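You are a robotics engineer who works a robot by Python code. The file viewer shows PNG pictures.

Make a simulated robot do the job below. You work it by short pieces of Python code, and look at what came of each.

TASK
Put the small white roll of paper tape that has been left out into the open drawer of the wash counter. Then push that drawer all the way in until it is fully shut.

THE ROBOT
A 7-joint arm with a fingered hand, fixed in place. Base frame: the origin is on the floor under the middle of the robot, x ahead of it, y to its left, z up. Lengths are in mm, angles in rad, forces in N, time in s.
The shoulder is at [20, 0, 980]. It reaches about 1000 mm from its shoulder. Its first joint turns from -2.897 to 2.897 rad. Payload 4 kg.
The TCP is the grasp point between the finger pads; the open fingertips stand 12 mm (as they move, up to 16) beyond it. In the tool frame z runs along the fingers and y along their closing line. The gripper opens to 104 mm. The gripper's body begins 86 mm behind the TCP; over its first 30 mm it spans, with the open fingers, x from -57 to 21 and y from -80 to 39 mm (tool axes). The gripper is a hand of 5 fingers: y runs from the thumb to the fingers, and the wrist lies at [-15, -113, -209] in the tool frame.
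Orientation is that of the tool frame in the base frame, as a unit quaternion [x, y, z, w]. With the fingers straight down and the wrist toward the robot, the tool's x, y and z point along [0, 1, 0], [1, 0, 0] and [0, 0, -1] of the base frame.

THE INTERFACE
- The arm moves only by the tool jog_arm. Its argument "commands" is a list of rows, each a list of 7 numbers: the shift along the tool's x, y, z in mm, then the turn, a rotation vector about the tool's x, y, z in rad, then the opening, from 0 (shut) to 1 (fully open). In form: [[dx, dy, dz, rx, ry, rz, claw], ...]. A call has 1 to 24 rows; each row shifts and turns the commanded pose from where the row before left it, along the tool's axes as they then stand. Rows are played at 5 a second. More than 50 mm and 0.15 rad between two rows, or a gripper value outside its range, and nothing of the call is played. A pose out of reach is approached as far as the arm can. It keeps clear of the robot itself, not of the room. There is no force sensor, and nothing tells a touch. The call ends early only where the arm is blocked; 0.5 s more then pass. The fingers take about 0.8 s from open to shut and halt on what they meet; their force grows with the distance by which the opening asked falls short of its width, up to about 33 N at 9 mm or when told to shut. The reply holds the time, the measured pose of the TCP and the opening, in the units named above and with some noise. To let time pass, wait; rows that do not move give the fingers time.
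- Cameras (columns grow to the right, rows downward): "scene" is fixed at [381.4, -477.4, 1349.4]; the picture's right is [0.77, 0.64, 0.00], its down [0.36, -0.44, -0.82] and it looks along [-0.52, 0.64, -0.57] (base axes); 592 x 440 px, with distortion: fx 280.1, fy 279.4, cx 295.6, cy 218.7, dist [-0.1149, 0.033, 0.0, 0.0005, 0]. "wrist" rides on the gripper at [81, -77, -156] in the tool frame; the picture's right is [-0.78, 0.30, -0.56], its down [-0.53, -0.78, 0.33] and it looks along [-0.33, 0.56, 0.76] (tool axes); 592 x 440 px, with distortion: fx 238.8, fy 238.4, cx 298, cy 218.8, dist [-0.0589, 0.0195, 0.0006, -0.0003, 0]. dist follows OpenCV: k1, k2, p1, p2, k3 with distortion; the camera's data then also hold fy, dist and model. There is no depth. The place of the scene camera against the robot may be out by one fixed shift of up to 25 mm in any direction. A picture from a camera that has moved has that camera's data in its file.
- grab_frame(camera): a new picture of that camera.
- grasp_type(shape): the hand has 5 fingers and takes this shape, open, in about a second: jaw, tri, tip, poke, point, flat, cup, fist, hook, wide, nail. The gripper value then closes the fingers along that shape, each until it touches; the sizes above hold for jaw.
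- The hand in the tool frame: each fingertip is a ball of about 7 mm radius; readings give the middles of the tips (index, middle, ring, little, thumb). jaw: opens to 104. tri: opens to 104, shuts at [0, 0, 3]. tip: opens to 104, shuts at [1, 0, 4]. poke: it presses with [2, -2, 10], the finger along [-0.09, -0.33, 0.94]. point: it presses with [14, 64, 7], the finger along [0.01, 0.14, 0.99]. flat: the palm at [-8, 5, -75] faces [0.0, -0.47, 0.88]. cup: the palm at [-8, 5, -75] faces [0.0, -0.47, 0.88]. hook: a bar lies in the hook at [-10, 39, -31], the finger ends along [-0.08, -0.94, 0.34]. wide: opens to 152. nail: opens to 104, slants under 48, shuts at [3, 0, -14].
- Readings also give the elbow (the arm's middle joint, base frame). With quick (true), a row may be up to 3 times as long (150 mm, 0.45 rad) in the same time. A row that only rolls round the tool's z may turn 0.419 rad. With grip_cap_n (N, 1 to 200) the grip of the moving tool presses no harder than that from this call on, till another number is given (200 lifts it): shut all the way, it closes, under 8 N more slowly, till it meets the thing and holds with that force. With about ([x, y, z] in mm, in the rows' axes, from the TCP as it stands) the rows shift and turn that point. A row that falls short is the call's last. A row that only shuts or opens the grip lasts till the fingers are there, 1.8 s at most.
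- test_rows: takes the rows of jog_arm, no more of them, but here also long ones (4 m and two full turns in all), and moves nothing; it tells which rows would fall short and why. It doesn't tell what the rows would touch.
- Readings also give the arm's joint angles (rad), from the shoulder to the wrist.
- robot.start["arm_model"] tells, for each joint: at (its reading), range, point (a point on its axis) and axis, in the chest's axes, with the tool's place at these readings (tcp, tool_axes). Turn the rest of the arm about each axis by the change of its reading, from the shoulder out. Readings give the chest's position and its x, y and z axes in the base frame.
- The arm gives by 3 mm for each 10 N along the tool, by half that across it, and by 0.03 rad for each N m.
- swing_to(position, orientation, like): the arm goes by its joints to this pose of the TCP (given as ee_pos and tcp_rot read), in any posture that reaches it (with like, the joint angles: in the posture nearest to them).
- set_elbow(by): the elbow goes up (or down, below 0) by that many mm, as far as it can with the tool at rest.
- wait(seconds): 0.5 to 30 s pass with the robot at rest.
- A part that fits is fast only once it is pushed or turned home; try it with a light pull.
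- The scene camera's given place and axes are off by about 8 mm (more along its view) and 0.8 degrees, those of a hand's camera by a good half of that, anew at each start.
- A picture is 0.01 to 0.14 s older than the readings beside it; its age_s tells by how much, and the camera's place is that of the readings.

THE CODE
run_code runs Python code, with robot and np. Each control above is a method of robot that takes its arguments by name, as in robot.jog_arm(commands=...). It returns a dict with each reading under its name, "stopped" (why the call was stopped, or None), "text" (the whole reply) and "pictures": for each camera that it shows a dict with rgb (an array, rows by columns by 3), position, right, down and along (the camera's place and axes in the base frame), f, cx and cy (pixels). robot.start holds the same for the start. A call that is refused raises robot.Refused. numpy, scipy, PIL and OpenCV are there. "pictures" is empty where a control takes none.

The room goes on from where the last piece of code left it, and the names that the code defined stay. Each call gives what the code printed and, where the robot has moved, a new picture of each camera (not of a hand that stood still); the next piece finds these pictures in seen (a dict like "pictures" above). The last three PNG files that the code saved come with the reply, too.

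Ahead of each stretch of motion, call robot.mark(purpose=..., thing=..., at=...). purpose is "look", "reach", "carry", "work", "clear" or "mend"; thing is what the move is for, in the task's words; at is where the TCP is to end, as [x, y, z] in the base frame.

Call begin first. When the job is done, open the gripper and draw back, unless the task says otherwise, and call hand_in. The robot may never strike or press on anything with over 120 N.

Request:
begin()

```text
The code runs in /workdir/runs/start0.
time: 0.0
ee_pos: [361.3, 237.1, 1097.1]
tcp_rot: [0.706, 0.708, 0.0, 0.0]
width: 103.7
shape: jaw
fingertips: [[6.3, 58.3, 2.3], [-10.8, 58.4, 3.5], [-27.7, 58.4, 0.1], [-42.1, 57.1, -18.8], [-0.4, -58.9, 1.6]]
joint angles: [0.572, -0.394, 1.014, 1.855, 0.045, 0.918, 0.49]
elbow: [-103.8, 80.0, 1331.9]
chest position: [-1.2, 0.4, 980.3]
chest axes: [[1.0, 0.0, 0.0], [0.0, 1.0, 0.0], [0.0, 0.0, 1.0]]
at 0 s; pictures: scene, wrist
```

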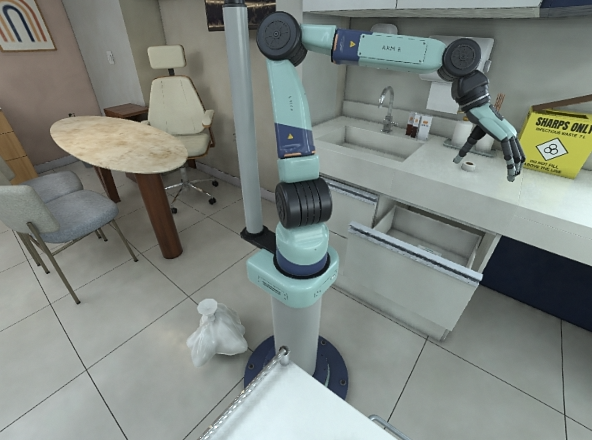

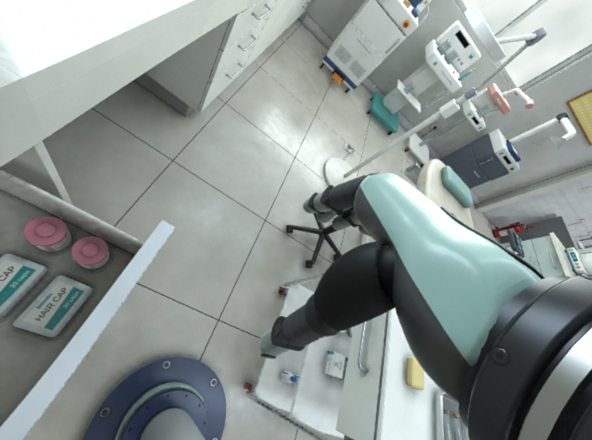

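```python
import numpy as np, cv2
from PIL import Image
s=robot.start
for k,v in s.items():
    if k!='pictures': print(k,v)
for c,p in s['pictures'].items():
    print(c,{k:v for k,v in p.items() if k!='rgb'})
def big(p,name,box=None,sc=3):
    im=Image.fromarray(np.asarray(p['rgb']).astype(np.uint8))
    if box: im=im.crop(box)
    im=im.resize((int(im.width*sc),int(im.height*sc)),Image.LANCZOS); im.save(name)
big(s['pictures']['scene'],'a.png',(300,60,592,360),4)
big(s['pictures']['wrist'],'b.png',None,2)
big(s['pictures']['scene'],'c.png',(430,120,530,200),10)
```

```text
stopped None
text time: 0.0
ee_pos: [361.3, 237.1, 1097.1]
tcp_rot: [0.706, 0.708, 0.0, 0.0]
width: 103.7
shape: jaw
fingertips: [[6.3, 58.3, 2.3], [-10.8, 58.4, 3.5], [-27.7, 58.4, 0.1], [-42.1, 57.1, -18.8], [-0.4, -58.9, 1.6]]
joint angles: [0.572, -0.394, 1.014, 1.855, 0.045, 0.918, 0.49]
elbow: [-103.8, 80.0, 1331.9]
chest position: [-1.2, 0.4, 980.3]
chest axes: [[1.0, 0.0, 0.0], [0.0, 1.0, 0.0], [0.0, 0.0, 1.0]]
time 0.0
ee_pos [361.3, 237.1, 1097.1]
tcp_rot [0.706, 0.708, 0.0, 0.0]
width 103.7
shape jaw
fingertips [[6.3, 58.3, 2.3], [-10.8, 58.4, 3.5], [-27.7, 58.4, 0.1], [-42.1, 57.1, -18.8], [-0.4, -58.9, 1.6]]
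joint angles [0.572, -0.394, 1.014, 1.855, 0.045, 0.918, 0.49]
elbow [-103.8, 80.0, 1331.9]
chest position [-1.2, 0.4, 980.3]
chest axes [[1.0, 0.0, 0.0], [0.0, 1.0, 0.0], [0.0, 0.0, 1.0]]
arm_model {'at': [0.5716, -0.39532, 1.01473, 1.85476, 0.04608, 0.91874, 0.49044], 'range': [[-2.86234, 2.86234], [-1.46608, 2.05949], [-2.56563, 2.56563], [0.03491, 2.6529], [-2.86234, 2.86234], [-2.00713, 2.00713], [-3.00197, 3.00197]], 'point': [[20.0, 0.0, -190.0], [20.0, 0.0, 0.0], [-16.9, 23.7, 105.2], [-103.1, 79.2, 350.7], [9.4, 124.7, 343.0], [248.5, 221.4, 326.6], [290.6, 221.4, 270.7]], 'axis': [[0.0, 0.0, -1.0], [0.541, 0.841, 0.0], [-0.3238, 0.2083, 0.9229], [-0.3737, 0.868, -0.3271], [0.9251, 0.3744, -0.0634], [-0.3764, 0.8821, -0.2833], [0.6013, -0.0001, -0.799]], 'slides': [False, False, False, False, False, False, False], 'tcp': [361.8, 236.4, 117.3], 'tool_axes': [[0.0, 1.0, -0.0001], [1.0, 0.0, -0.0007], [-0.0007, -0.0001, -1.0]]}
scene {'position': array([ 381.4, -477.4, 1349.4]), 'right': array([0.7719, 0.6357, 0.    ]), 'down': array([ 0.3599, -0.4371, -0.8243]), 'along': array([-0.524 ,  0.6363, -0.5662]), 'f': 280.1, 'cx': 295.6, 'cy': 218.7, 'fy': 279.4, 'dist': array([-0.1149,  0.033 ,  0.    ,  0.0005,  0.    ]), 'model': 'radial', 'age_s': 0.126}
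wrist {'position': array([ 283.8,  317.6, 1252.9]), 'right': array([ 0.2967, -0.7758,  0.5568]), 'down': array([-0.7765, -0.5354, -0.3323]), 'along': array([ 0.5558, -0.3338, -0.7614]), 'f': 238.8, 'cx': 298.0, 'cy': 218.8, 'fy': 238.4, 'dist': array([-0.0589,  0.0195,  0.0006, -0.0003,  0.    ]), 'model': 'radial', 'age_s': 0.121}
at 0 s; pictures: a.png, b.png, c.png
```

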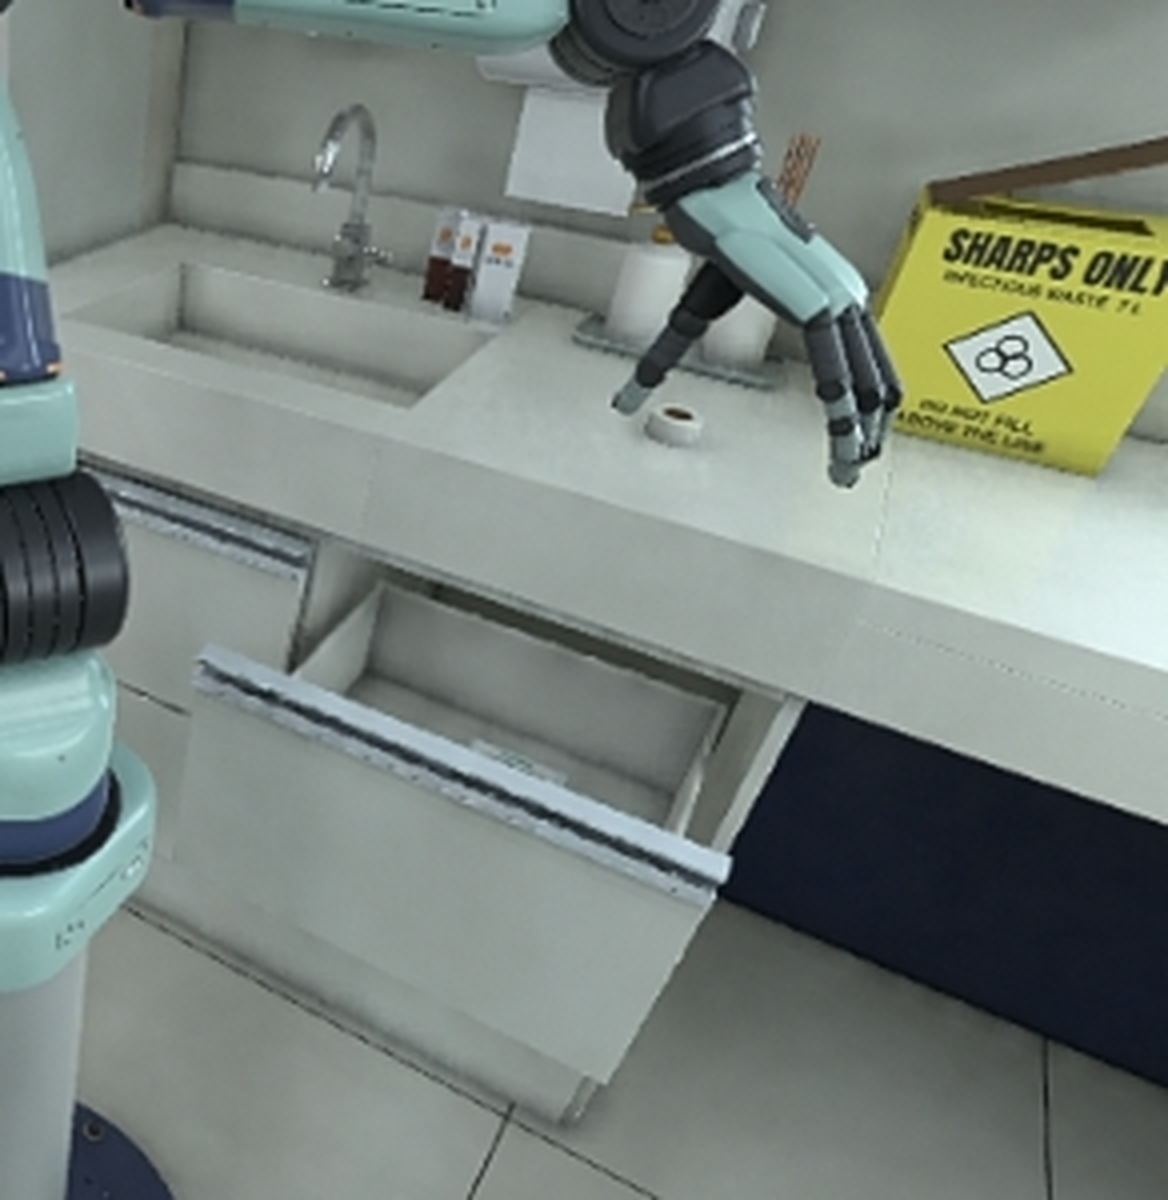

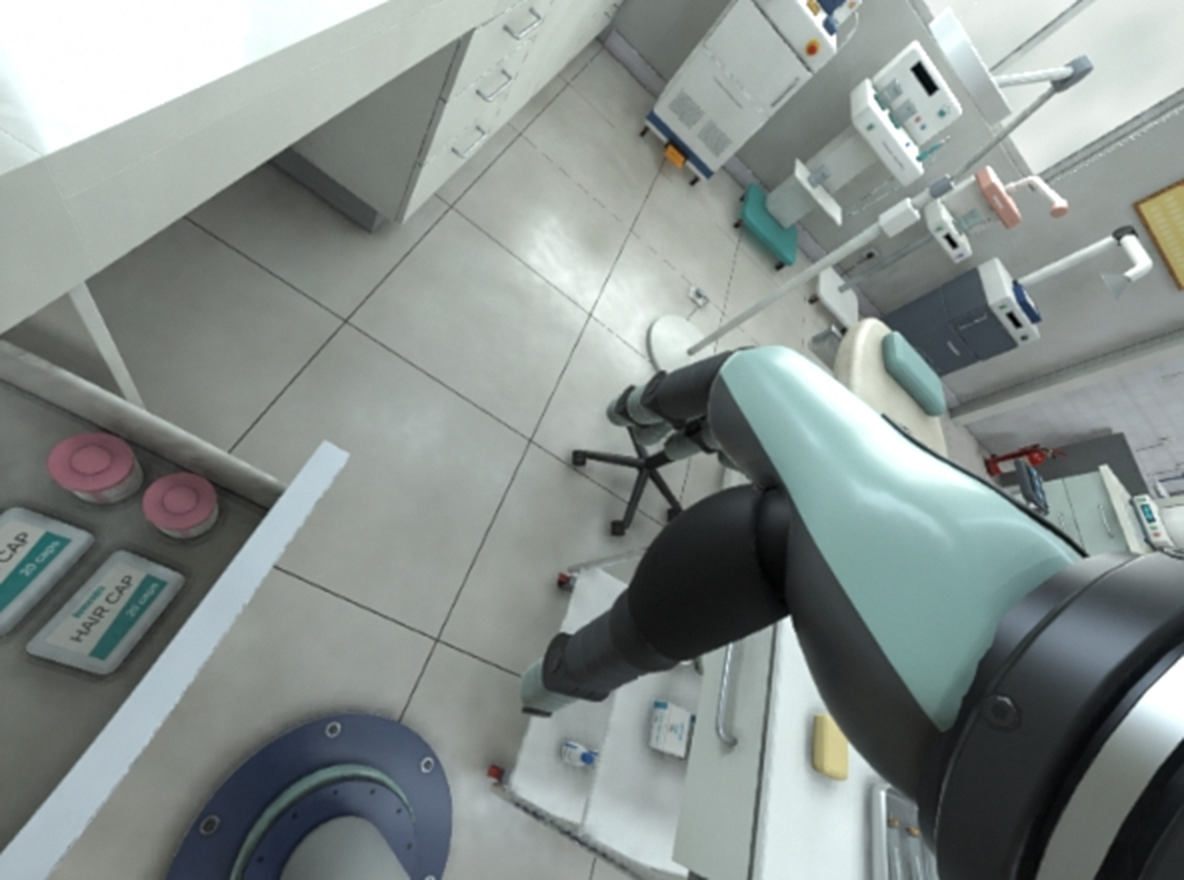

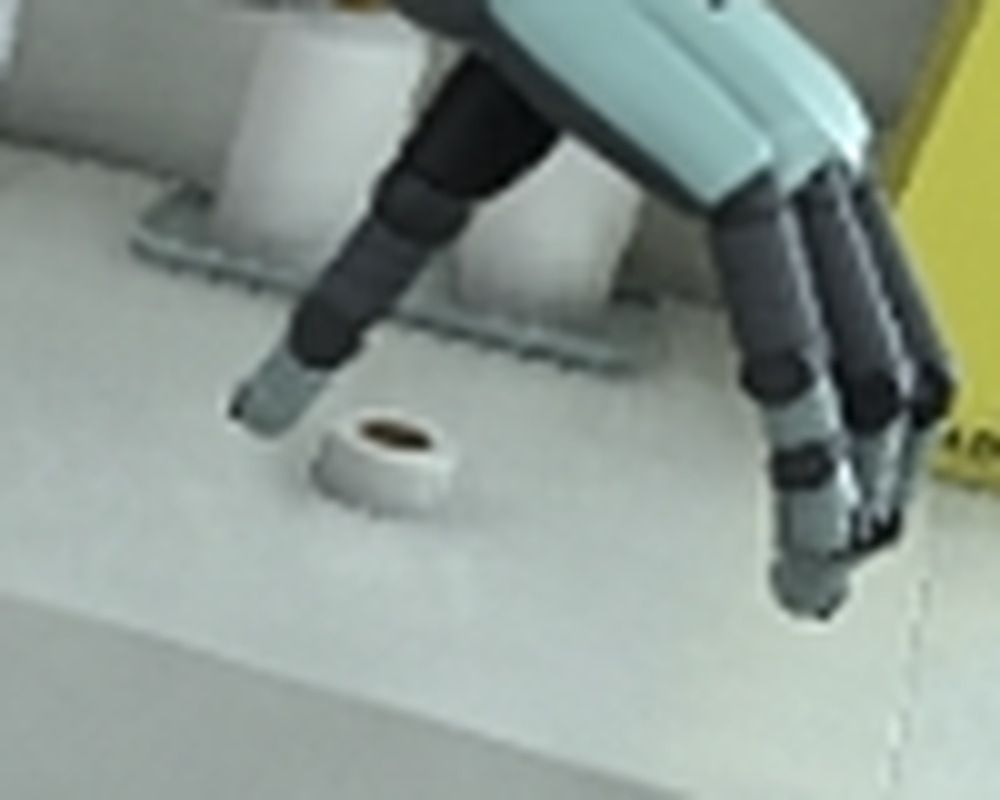

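```python
from scipy.spatial.transform import Rotation as Rot
def K(p): return np.array([[p['f'],0,p['cx']],[0,p['fy'],p['cy']],[0,0,1.]])
def ray(p,u,v):
    n=cv2.undistortPointsIter(np.array([[[u,v]]],float),K(p),np.array(p['dist'],float),None,None,(3,100,1e-9))[0,0]
    d=n[0]*np.array(p['right'])+n[1]*np.array(p['down'])+np.array(p['along'])
    return np.array(p['position'],float),d/np.linalg.norm(d)
def onz(p,u,v,z):
    o,d=ray(p,u,v); return o+d*(z-o[2])/d[2]
def onax(p,u,v,ax,val):
    o,d=ray(p,u,v); return o+d*(val-o[ax])/d[ax]
def proj(p,X):
    X=np.atleast_2d(np.array(X,float))-p['position']
    c=np.stack([X@p['right'],X@p['down'],X@p['along']],1)
    return cv2.projectPoints(c,np.zeros(3),np.zeros(3),K(p),np.array(p['dist'],float))[0][:,0]
def tri(*rs):
    A=np.zeros((3,3));b=np.zeros(3)
    for o,d in rs:
        M=np.eye(3)-np.outer(d,d);A+=M;b+=M@o
    X=np.linalg.solve(A,b)
    return X,[float(np.linalg.norm(np.cross(X-o,d))) for o,d in rs]
def avg(cam,n=6):
    fr=[robot.grab_frame(camera=cam)['pictures'][cam] for _ in range(n)]
    p=dict(fr[-1]); p['rgb']=np.mean([f['rgb'] for f in fr],0)
    for k in ['position','right','down','along']: p[k]=np.mean([f[k] for f in fr],0)
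    return p
def grid(p,name,box,sc,step=10,pts=None,gain=None):
    rgb=np.asarray(p['rgb'],float)
    x0,y0,x1,y1=box
    im=rgb[y0:y1,x0:x1]
    if gain:
        lo,hi=np.percentile(im,[gain,100-gain]); im=(im-lo)/(hi-lo)*255
    im=cv2.resize(im,None,fx=sc,fy=sc,interpolation=cv2.INTER_CUBIC).clip(0,255).astype(np.uint8).copy()
    f=lambda u,v:(int(round((u-x0+.5)*sc-.5)),int(round((v-y0+.5)*sc-.5)))
    for u in range((x0//step+1)*step,x1,step):
        a=f(u,y0)[0]; cv2.line(im,(a,0),(a,8),(255,0,0),1); cv2.putText(im,str(u),(a-12,20),0,0.38,(255,0,0),1)
        for v in range((y0//step+1)*step,y1,step): cv2.circle(im,f(u,v),1,(255,0,0),-1)
    for v in range((y0//step+1)*step,y1,step):
        a=f(x0,v)[1]; cv2.line(im,(0,a),(8,a),(255,0,0),1); cv2.putText(im,str(v),(10,a+4),0,0.38,(255,0,0),1)
    if pts is not None:
        for u,v in pts: cv2.circle(im,f(u,v),3,(0,200,0),1)
    Image.fromarray(im).save(name)
S0=avg('scene');W0=avg('wrist')
grid(S0,'a.png',(440,180,560,300),9)
grid(W0,'b.png',(0,50,200,290),5)
grid(S0,'c.png',(330,170,450,290),9)
```

```text
at 0 s; pictures: a.png, b.png, c.png
```

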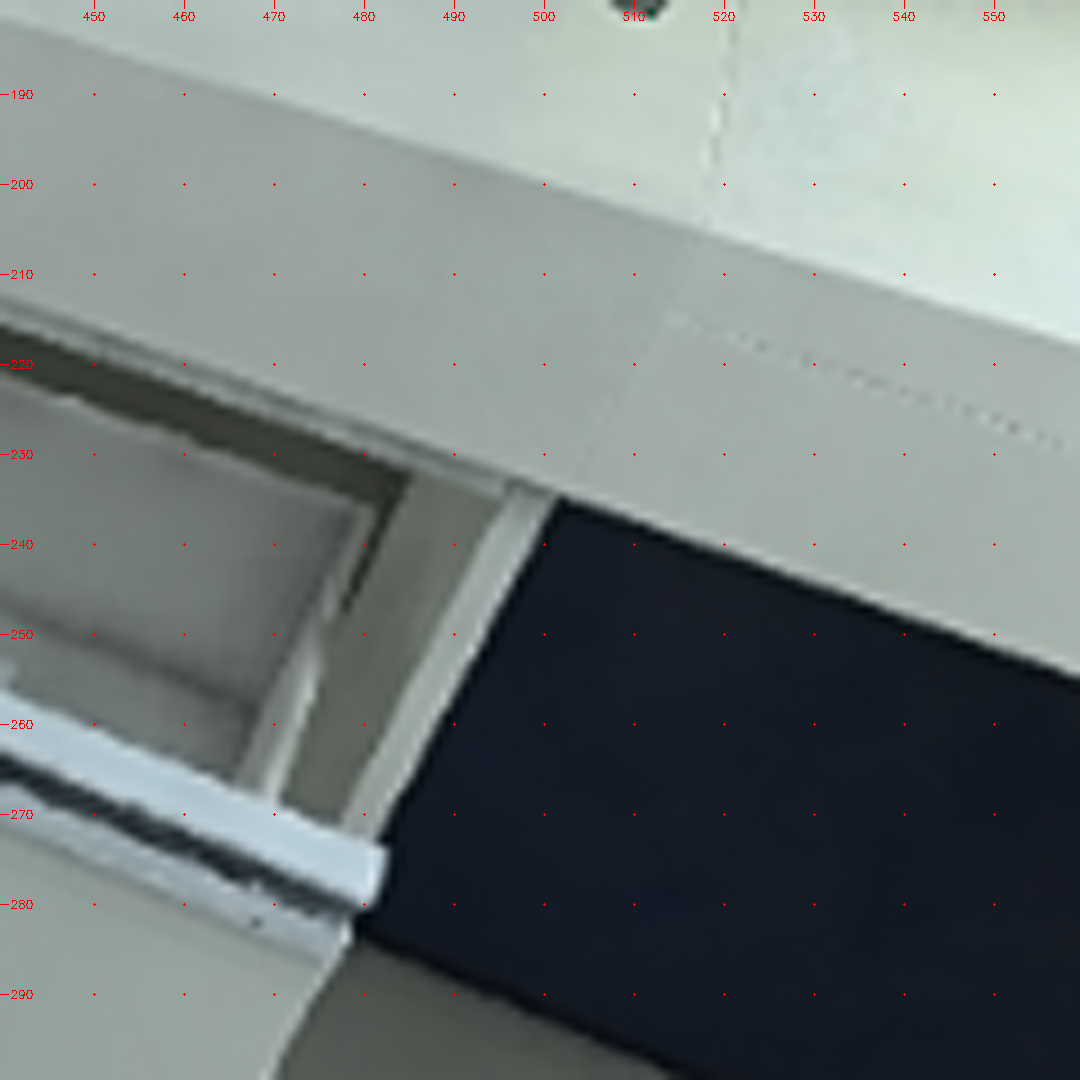

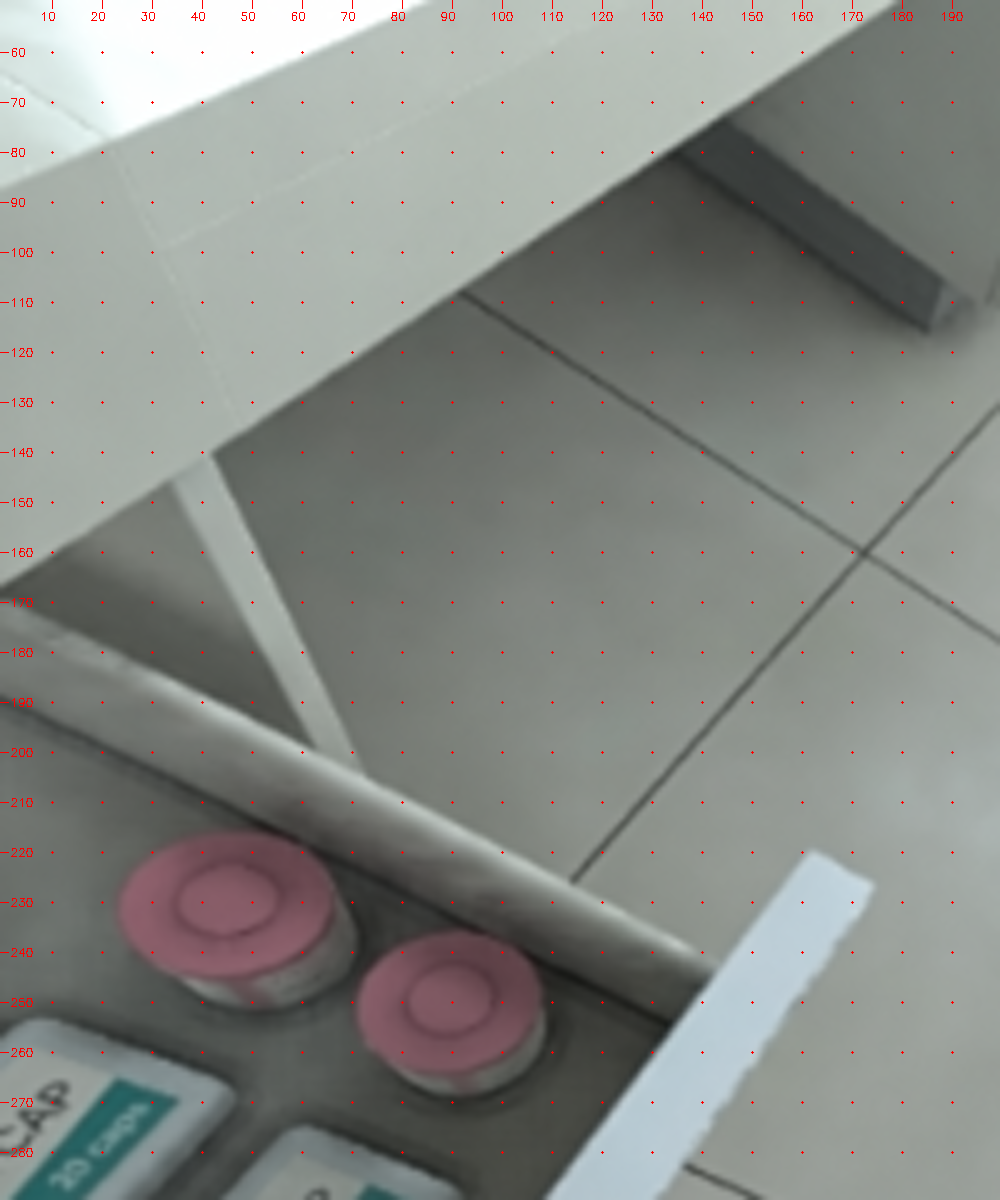

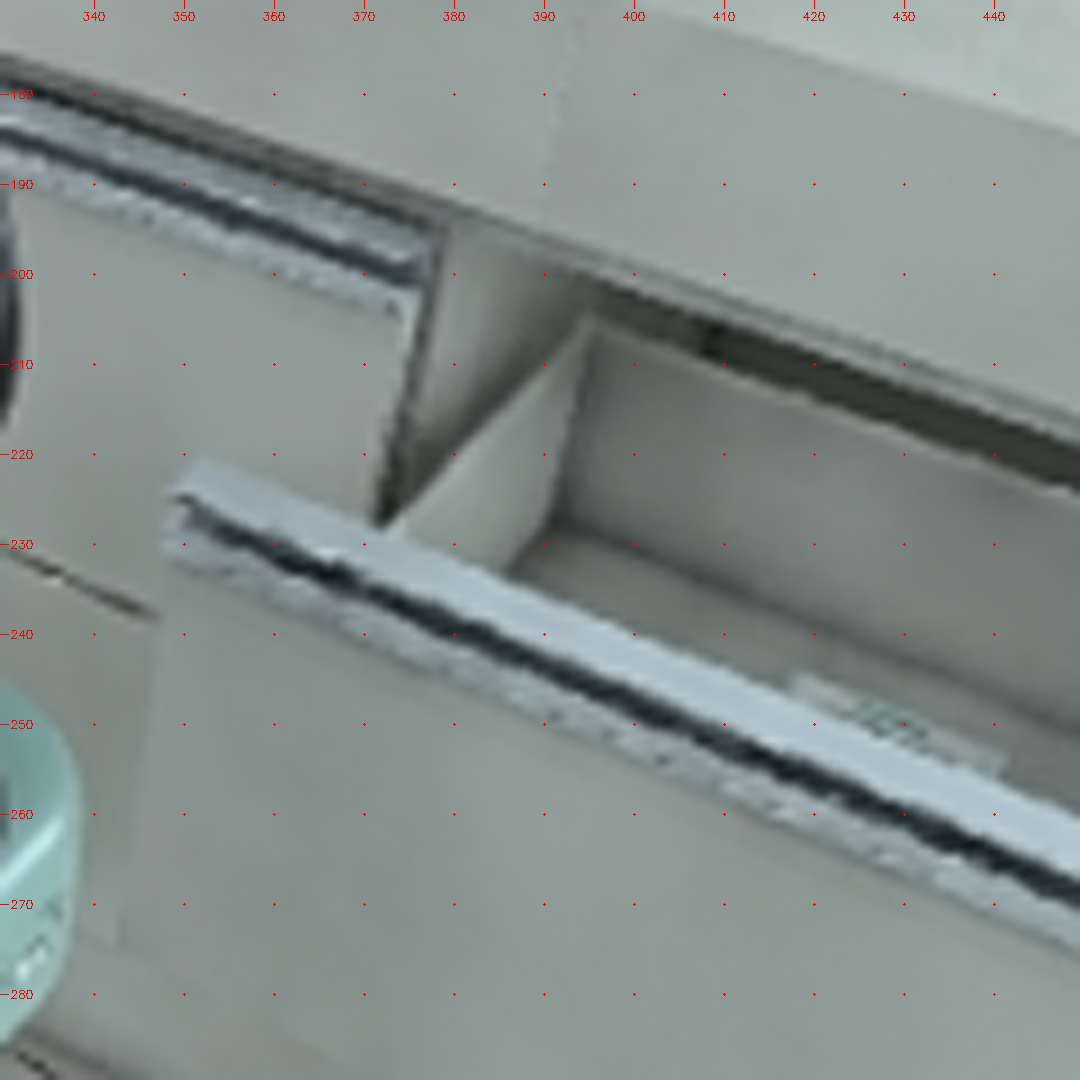

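```python
np.set_printoptions(precision=1,suppress=True)
for n,a,b in [('front inner corner',(482.6,273.8),(162,219.5)),('front outer corner',(481.3,280.3),(174.5,226.7)),('seam top',(518,205),(21.5,77.5)),('seam mid',(514,214.5),(32,98.7)),('seam bottom',(503.5,235.3),(48,136.5))]:
    print(n,tri(ray(S0,*a),ray(W0,*b)))
R0=Rot.from_quat(s['tcp_rot']).as_matrix()
tips=np.array(s['ee_pos'])+np.array(s['fingertips'])@R0.T
print(tips); pp=proj(S0,tips);print(pp)
grid(S0,'a.png',(440,125,535,190),11,pts=pp)
pw=proj(W0,tips);print(pw)
grid(W0,'b.png',(240,170,380,380),5,pts=pw)
# floor lines
print('floor wrist',[onz(W0,*q,0) for q in [(172.5,160),(92,108),(114,225.5),(265,220),(219,319)]])
print('floor scene',[onz(S0,*q,0) for q in [(427.7,336),(561.5,321),(565,415)]])
```

```text
front inner corner (array([466.3, 372.7, 720. ]), [4.8194364221167705, 4.819436422116722])
front outer corner (array([468.6, 344.8, 714.8]), [4.158628385003392, 4.15862838500341])
seam top (array([484.7, 597.7, 882.6]), [3.3269574392311703, 3.3269574392312276])
seam mid (array([486.7, 599.1, 843.2]), [2.7338881011490312, 2.7338881011491183])
seam bottom (array([487.4, 602. , 749.3]), [2.500337812764801, 2.5003378127647027])
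[[ 419.6  243.6 1094.8]
 [ 419.7  226.5 1093.6]
 [ 419.8  209.6 1097. ]
 [ 418.5  195.2 1115.9]
 [ 302.4  236.5 1095.5]]
[[514.8 177.7]
 [514.  180.8]
 [514.  182.1]
 [516.4 176.2]
 [460.6 163.8]]
[[308.5 204.5]
 [321.5 214.8]
 [336.7 223. ]
 [361.4 225.8]
 [269.2 340.3]]
floor wrist [array([1044.2,  594.9,   -0. ]), array([1041.7, 1026.7,    0. ]), array([592. , 592.8,   0. ]), array([1045.7,  -24.2,    0. ]), array([427.5, -29.1,   0. ])]
floor scene [array([402.1, 624.5,  -0. ]), array([1022.3, 1210.7,    0. ]), array([1028.6,  609.1,    0. ])]
at 0 s; pictures: a.png, b.png
```

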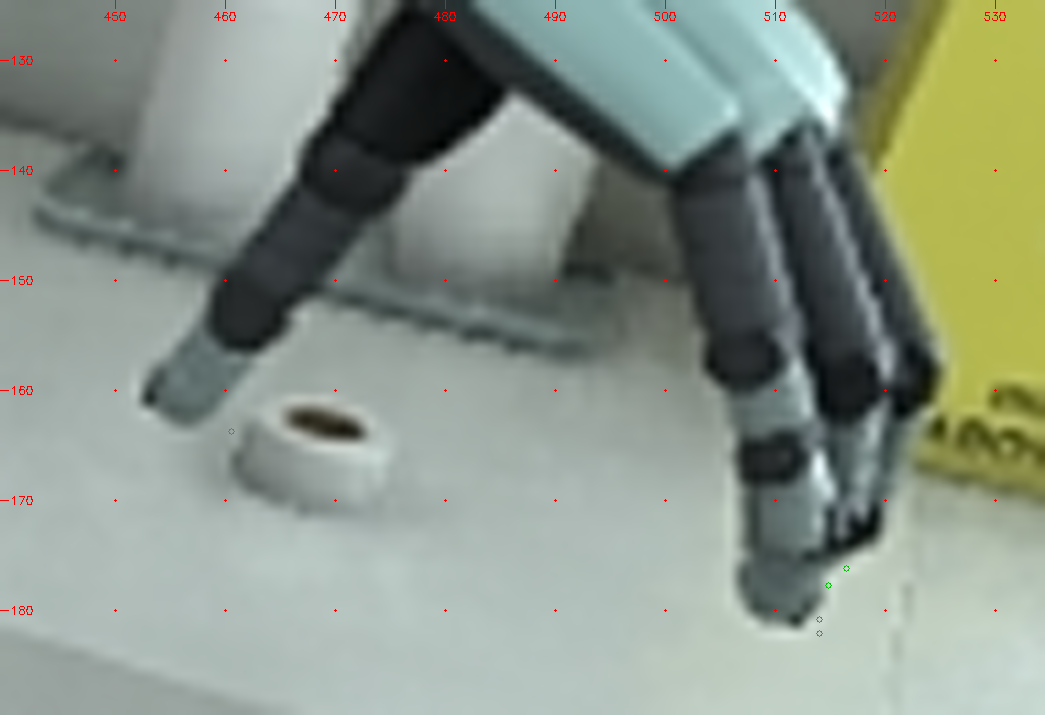

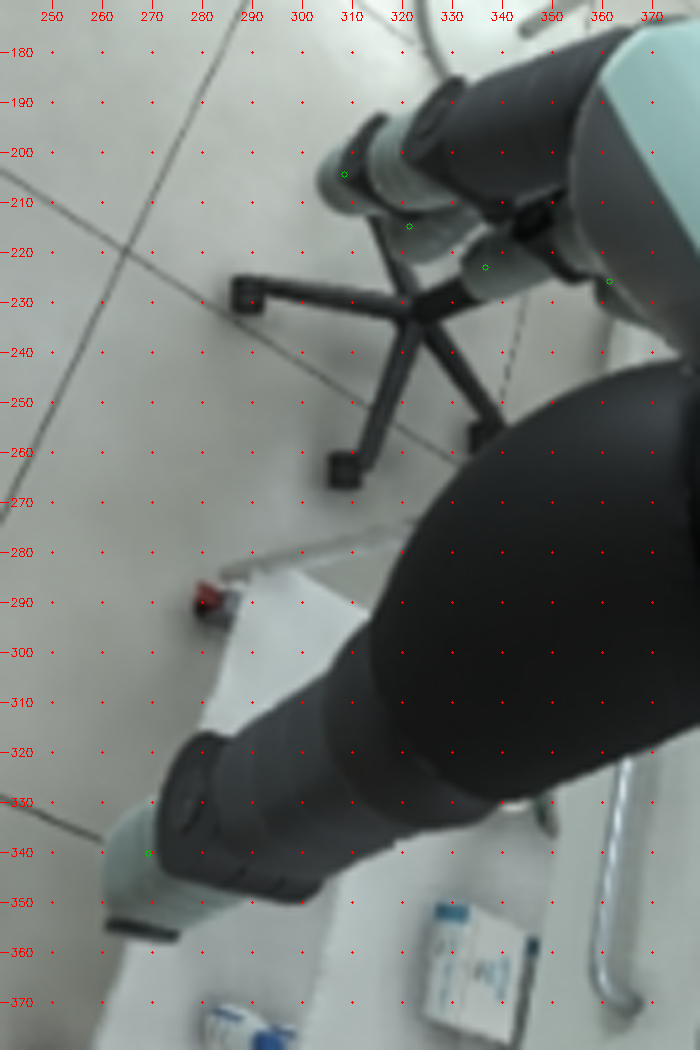

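```python
from scipy.optimize import least_squares
def corrS(p,x):
    q=dict(p);R=Rot.from_rotvec(x[3:6]).as_matrix()
    q['position']=p['position']+x[:3]
    for k in ['right','down','along']: q[k]=R@p[k]
    return q
def corrW(p,x):
    q=dict(p);C=np.stack([p['right'],p['down'],p['along']],1)
    q['position']=p['position']+C@x[:3];C2=C@Rot.from_rotvec(x[3:6]).as_matrix()
    q['right'],q['down'],q['along']=C2.T
    return q
pairs=[((482.6,273.8),(162,219.5)),((481.3,280.3),(174.5,226.7)),((518,205),(21.5,77.5)),((514,214.5),(32,98.7)),((503.5,235.3),(48,136.5))]
def res(x):
    S=corrS(S0,x[:6]);W=corrW(W0,x[6:12]);r=[]
    r+=list(x[:3]/14)+list(x[3:6]/0.01)+list(x[6:9]/3)+list(x[9:12]/0.006)
    r+=list((proj(S,tips[4])[0]-[456.2,159.8])/0.7)+list((proj(S,tips[2])[0]-[510.2,178])/1)
    r+=list((proj(W,tips[0])[0]-[310.5,205])/2)+list((proj(W,tips[4])[0]-[270,342])/3)
    for a,b in pairs:
        X,_=tri(ray(S,*a),ray(W,*b)); r+=list((proj(S,X)[0]-a)/.7)+list((proj(W,X)[0]-b)/.7)
    X=onz(W,172.5,160,0); r+=list((proj(S,X)[0]-[565,415])/1.5)
    return np.array(r)
o=least_squares(res,np.zeros(12),x_scale=[10]*3+[.01]*3+[3]*3+[.01]*3);xs=o.x
print(xs[:3],xs[3:6]*1000,xs[6:9],xs[9:]*1000,o.fun)
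S=corrS(S0,xs[:6]);W=corrW(W0,xs[6:])
for a,b in pairs: print(tri(ray(S,*a),ray(W,*b)))
zc=tri(ray(S,*pairs[2][0]),ray(W,*pairs[2][1]))[0][2]; zd=tri(ray(S,*pairs[0][0]),ray(W,*pairs[0][1]))[0][2]
print('counter edge',[onz(S,*q,zc) for q in [(440,182.5),(518,205),(559,218),(405,172)]],[onz(W,*q,zc) for q in [(0,87.5),(85,50)]])
print('drawer top',[onz(S,*q,zd) for q in [(351.5,220.3),(348.5,224.5),(482.6,273.8),(481.3,280.3)]],[onz(W,*q,zd) for q in [(162,219.5),(109,289),(0,427)]])
print('neighbour top',[onz(S,*q,zd) for q in [(377.5,197.5),(330,183)]])
for h in (15,20,25): print('roll',h,onz(S,469,163,zc+h),onz(S,467.5,171.2,zc),onz(S,462.3,162,zc+h),onz(S,475.7,164.5,zc+h))
print('sharps',onz(S,523,167,zc),onz(S,574,178.5,zc),'tray',onz(S,443,144,zc),onz(S,493,157,zc))
```

```text
[ 8.1  2.1 -3.5] [-4.8 -2.6 -3.1] [-0.7 -0.7  0.8] [-0.3 -2.3  0.1] [ 0.6  0.2 -0.2 -0.5 -0.3 -0.3 -0.2 -0.2  0.3 -0.  -0.4  0.   0.6  0.1
 -0.6 -0.1 -0.3  0.   0.2 -0.1  0.2 -0.  -0.1  0.3 -0.2 -0.   0.1 -0.1
  0.3 -0.1 -0.2  0.7 -0.2  0.   0.2 -0.2 -0.6  0.   0.5 -0.8  0.4  0.1]
(array([475.2, 376.7, 706.8]), [0.37651408591171875, 0.3765140859117612])
(array([477.3, 348. , 702.2]), [0.3260585977152751, 0.3260585977151075])
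(array([496.9, 613.5, 865.3]), [0.6862901528668477, 0.6862901528669317])
(array([498.6, 614.1, 825.5]), [0.2940730141233945, 0.2940730141233965])
(array([498.7, 615.6, 730.6]), [1.2782105479602701, 1.2782105479603365])
counter edge [array([225.8, 599. , 865.3]), array([496.3, 612.5, 865.3]), array([619. , 609.9, 865.3]), array([ 84.3, 598.6, 865.3])] [array([468.4, 612.7, 865.3]), array([603.7, 613.7, 865.3])]
drawer top [array([-14. , 368.2, 706.8]), array([ -8.7, 335.8, 706.8]), array([474.8, 376.4, 706.8]), array([477. , 342.2, 706.8])] [array([475.6, 376.7, 706.8]), array([315.6, 376.4, 706.8]), array([123.9, 374.7, 706.8])]
neighbour top [array([-12.6, 601.9, 706.8]), array([-257.8,  582. ,  706.8])]
roll 15 [279.9 850.5 880.3] [289.9 790.7 865.3] [253.5 840.8 880.3] [307.2 854.  880.3]
roll 20 [281.1 836.2 885.3] [289.9 790.7 865.3] [254.9 826.7 885.3] [308.1 839.7 885.3]
roll 25 [282.2 822.  890.3] [289.9 790.7 865.3] [256.4 812.6 890.3] [309.  825.4 890.3]
sharps [ 487.2 1027.2  865.3] [ 679.9 1043.4  865.3] tray [ 112.6 1072.6  865.3] [ 355.6 1061.8  865.3]
at 0 s; pictures: none, as the robot has not moved
```

```python
def plane_hit(pw,a,b,r):
    o,d1=ray(pw,*a);_,d2=ray(pw,*b);n=np.cross(d1,d2);o2,d=r
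    return o2+d*((o-o2)@n)/(d@n)
T=plane_hit(W,(0,170),(143,244),ray(S,481,236));B=plane_hit(W,(0,190),(134,255),ray(S,468.5,258.5))
print(T,B)
print(onz(S,395.5,205.5,T[2]),onz(S,391,228.5,B[2]))
print([onz(W,*q,T[2]) for q in [(0,170),(143,244)]],[onz(W,*q,B[2]) for q in [(0,190),(134,255)]])
print('front bottom',onax(S,451.5,330.5,1,357))
def pose():
    return np.array(last['ee_pos'],float),Rot.from_quat(last['tcp_rot'])
def yawR(deg,tilt=0):
    # tool y (thumb->fingers) heading deg from +x, z down; tilt>0 swings the fingers toward tool +y
    a=np.radians(deg);y=np.array([np.cos(a),np.sin(a),0]);z=np.array([0,0,-1.]);x=np.cross(y,z)
    return Rot.from_matrix(np.stack([x,y,z],1))*Rot.from_rotvec([-np.radians(tilt),0,0])
def rows_for(P,R,wps):
    # wps: (pos,Rot,claw,step_mm)
    rows=[]
    for P2,R2,c,st in wps:
        P2=np.array(P2,float);rv=(R.inv()*R2).as_rotvec()
        n=int(max(1,np.ceil(np.linalg.norm(P2-P)/st),np.ceil(np.linalg.norm(rv)/0.145)))
        dP=(P2-P)/n
        for i in range(n):
            rows.append([*map(float,R.inv().apply(dP)),*map(float,rv/n),float(c)])
            R=R*Rot.from_rotvec(rv/n)
        P=P2
    return rows
last=s
cP,cR=pose()
def show(r): print(r['text'], r['stopped'])
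for yaw in (70,90):
  Rg=yawR(yaw)
  print(robot.test_rows(commands=rows_for(cP,cR,[((290,520,1060),Rg,1,4000),((283,820,883),Rg,1,4000)]))['text'])
```

```text
[437.5 766.3 604.7] [431.2 783.7 453. ]
[ 30.  759.4 604.7] [ 31.4 771.6 453. ]
[array([437.2, 682.1, 604.7]), array([436.3, 387.9, 604.7])] [array([431.5, 732.4, 453. ]), array([433.4, 405.4, 453. ])]
front bottom [475.6 357.  414.8]
every row is in reach
fingertips at the last pose, as now bent (base frame): [[299.0, 876.0, 880.0], [316.0, 871.0, 879.0], [332.0, 865.0, 883.0], [345.0, 858.0, 902.0], [265.0, 764.0, 881.0]]
would fall short: row 12 (row 12: joint 4 at its end (1 is at the shoulder); short by 13.0 mm and 0.0 rad; no clear posture reaches the last pose from here; it does with the tool turned by [0.524, 0.0, 0.0] rad about the base axes)
fingertips at the last pose, as now bent (base frame): [[279.0, 878.0, 880.0], [296.0, 878.0, 879.0], [313.0, 878.0, 883.0], [328.0, 876.0, 902.0], [285.0, 761.0, 881.0]]
at 0 s; pictures: scene, wrist
```

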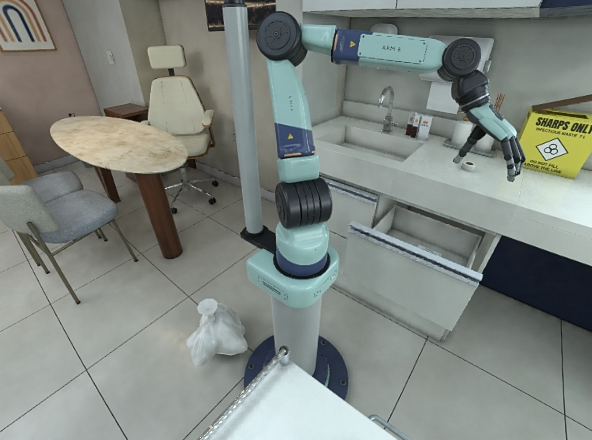

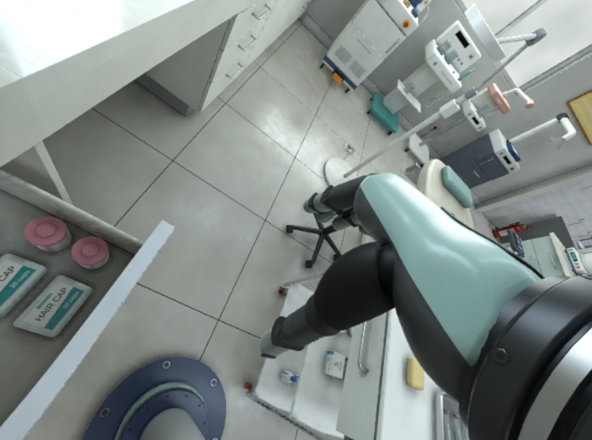

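```python
def go(wps,**kw):
    global cP,cR,last
    rows=rows_for(cP,cR,wps)
    assert len(rows)<=24,len(rows)
    last=robot.jog_arm(commands=rows,**kw)
    cP,cR=np.array(wps[-1][0],float),wps[-1][1]
    P,R=pose()
    print(last['text'],'\nstopped:',last['stopped'],'err',P-cP,'rot err mrad',(R*cR.inv()).as_rotvec()*1000)
    return last
Rg=yawR(70,6)
print(robot.test_rows(commands=rows_for(cP,cR,[((305,560,1040),Rg,1,4000),((283,810,950),Rg,1,4000),((283,830,883),Rg,1,4000)]))['text'])
robot.mark(purpose='reach',thing='roll of paper tape',at=[283,820,885])
r=robot.grasp_type(shape='tri');print(r['text'])
go([((305,560,1040),Rg,1,40)])
W1=avg('wrist');S1=avg('scene')
big(W1,'a.png',None,2)
```

```text
every row is in reach
fingertips at the last pose, as now bent (base frame): [[299.0, 886.0, 886.0], [316.0, 881.0, 886.0], [332.0, 875.0, 889.0], [344.0, 866.0, 908.0], [265.0, 775.0, 875.0]]
time: 0.9
ee_pos: [361.3, 237.1, 1097.1]
tcp_rot: [0.706, 0.708, 0.0, 0.0]
width: 101.9
shape: tri
fingertips: [[7.4, 57.8, 2.5], [-9.2, 58.8, 4.1], [-24.5, -8.0, -50.2], [-36.8, -9.7, -55.4], [-0.4, -58.9, 1.6]]
joint angles: [0.572, -0.396, 1.014, 1.855, 0.045, 0.918, 0.49]
elbow: [-103.8, 80.0, 1331.9]
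chest position: [-1.2, 0.4, 980.3]
chest axes: [[1.0, 0.0, 0.0], [0.0, 1.0, 0.0], [0.0, 0.0, 1.0]]
time: 3.4
ee_pos: [308.3, 559.5, 1040.7]
tcp_rot: [0.175, 0.983, 0.052, 0.01]
width: 101.9
shape: tri
fingertips: [[7.4, 57.8, 2.5], [-9.2, 58.8, 4.1], [-24.9, -7.7, -55.2], [-36.4, -7.6, -60.8], [-1.0, -60.2, 1.5]]
joint angles: [1.501, -0.464, 2.292, 1.485, 0.829, 0.707, -0.714]
elbow: [8.6, 169.9, 1321.2]
joints allow a turn about the tool's z of: [2.269, -1.745]
chest position: [-1.2, 0.4, 980.3]
chest axes: [[1.0, 0.0, 0.0], [0.0, 1.0, 0.0], [0.0, 0.0, 1.0]] 
stopped: None err [ 3.3 -0.5  0.7] rot err mrad [ 0.7 -1.8 -3.4]
at 3 s; pictures: scene, wrist, a.png
```

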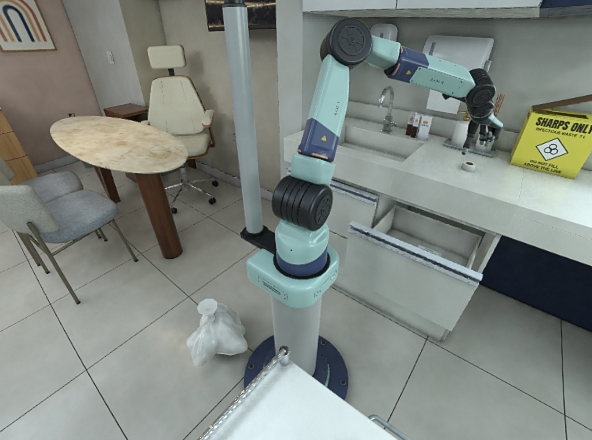

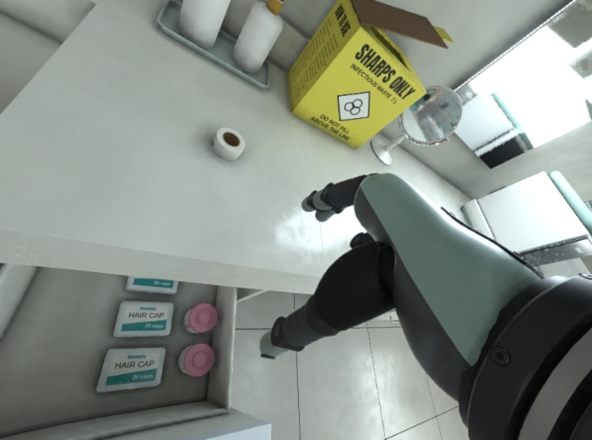

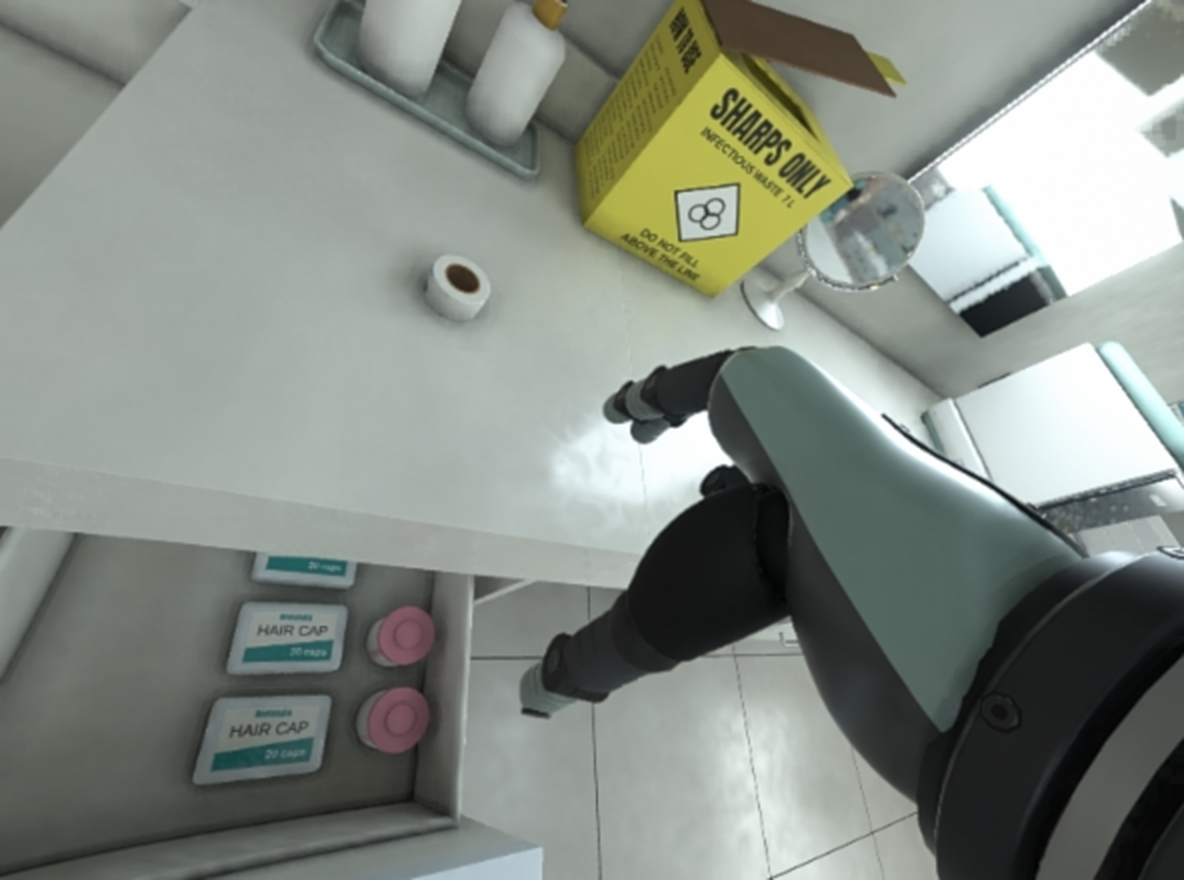

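```python
grid(W1,'a.png',(200,115,260,175),15,gain=0.5)
grid(W1,'b.png',(0,220,290,440),4)
grid(S1,'c.png',(450,145,490,180),20,step=5,gain=0.5)
```

```text
at 3 s; pictures: a.png, b.png, c.png
```

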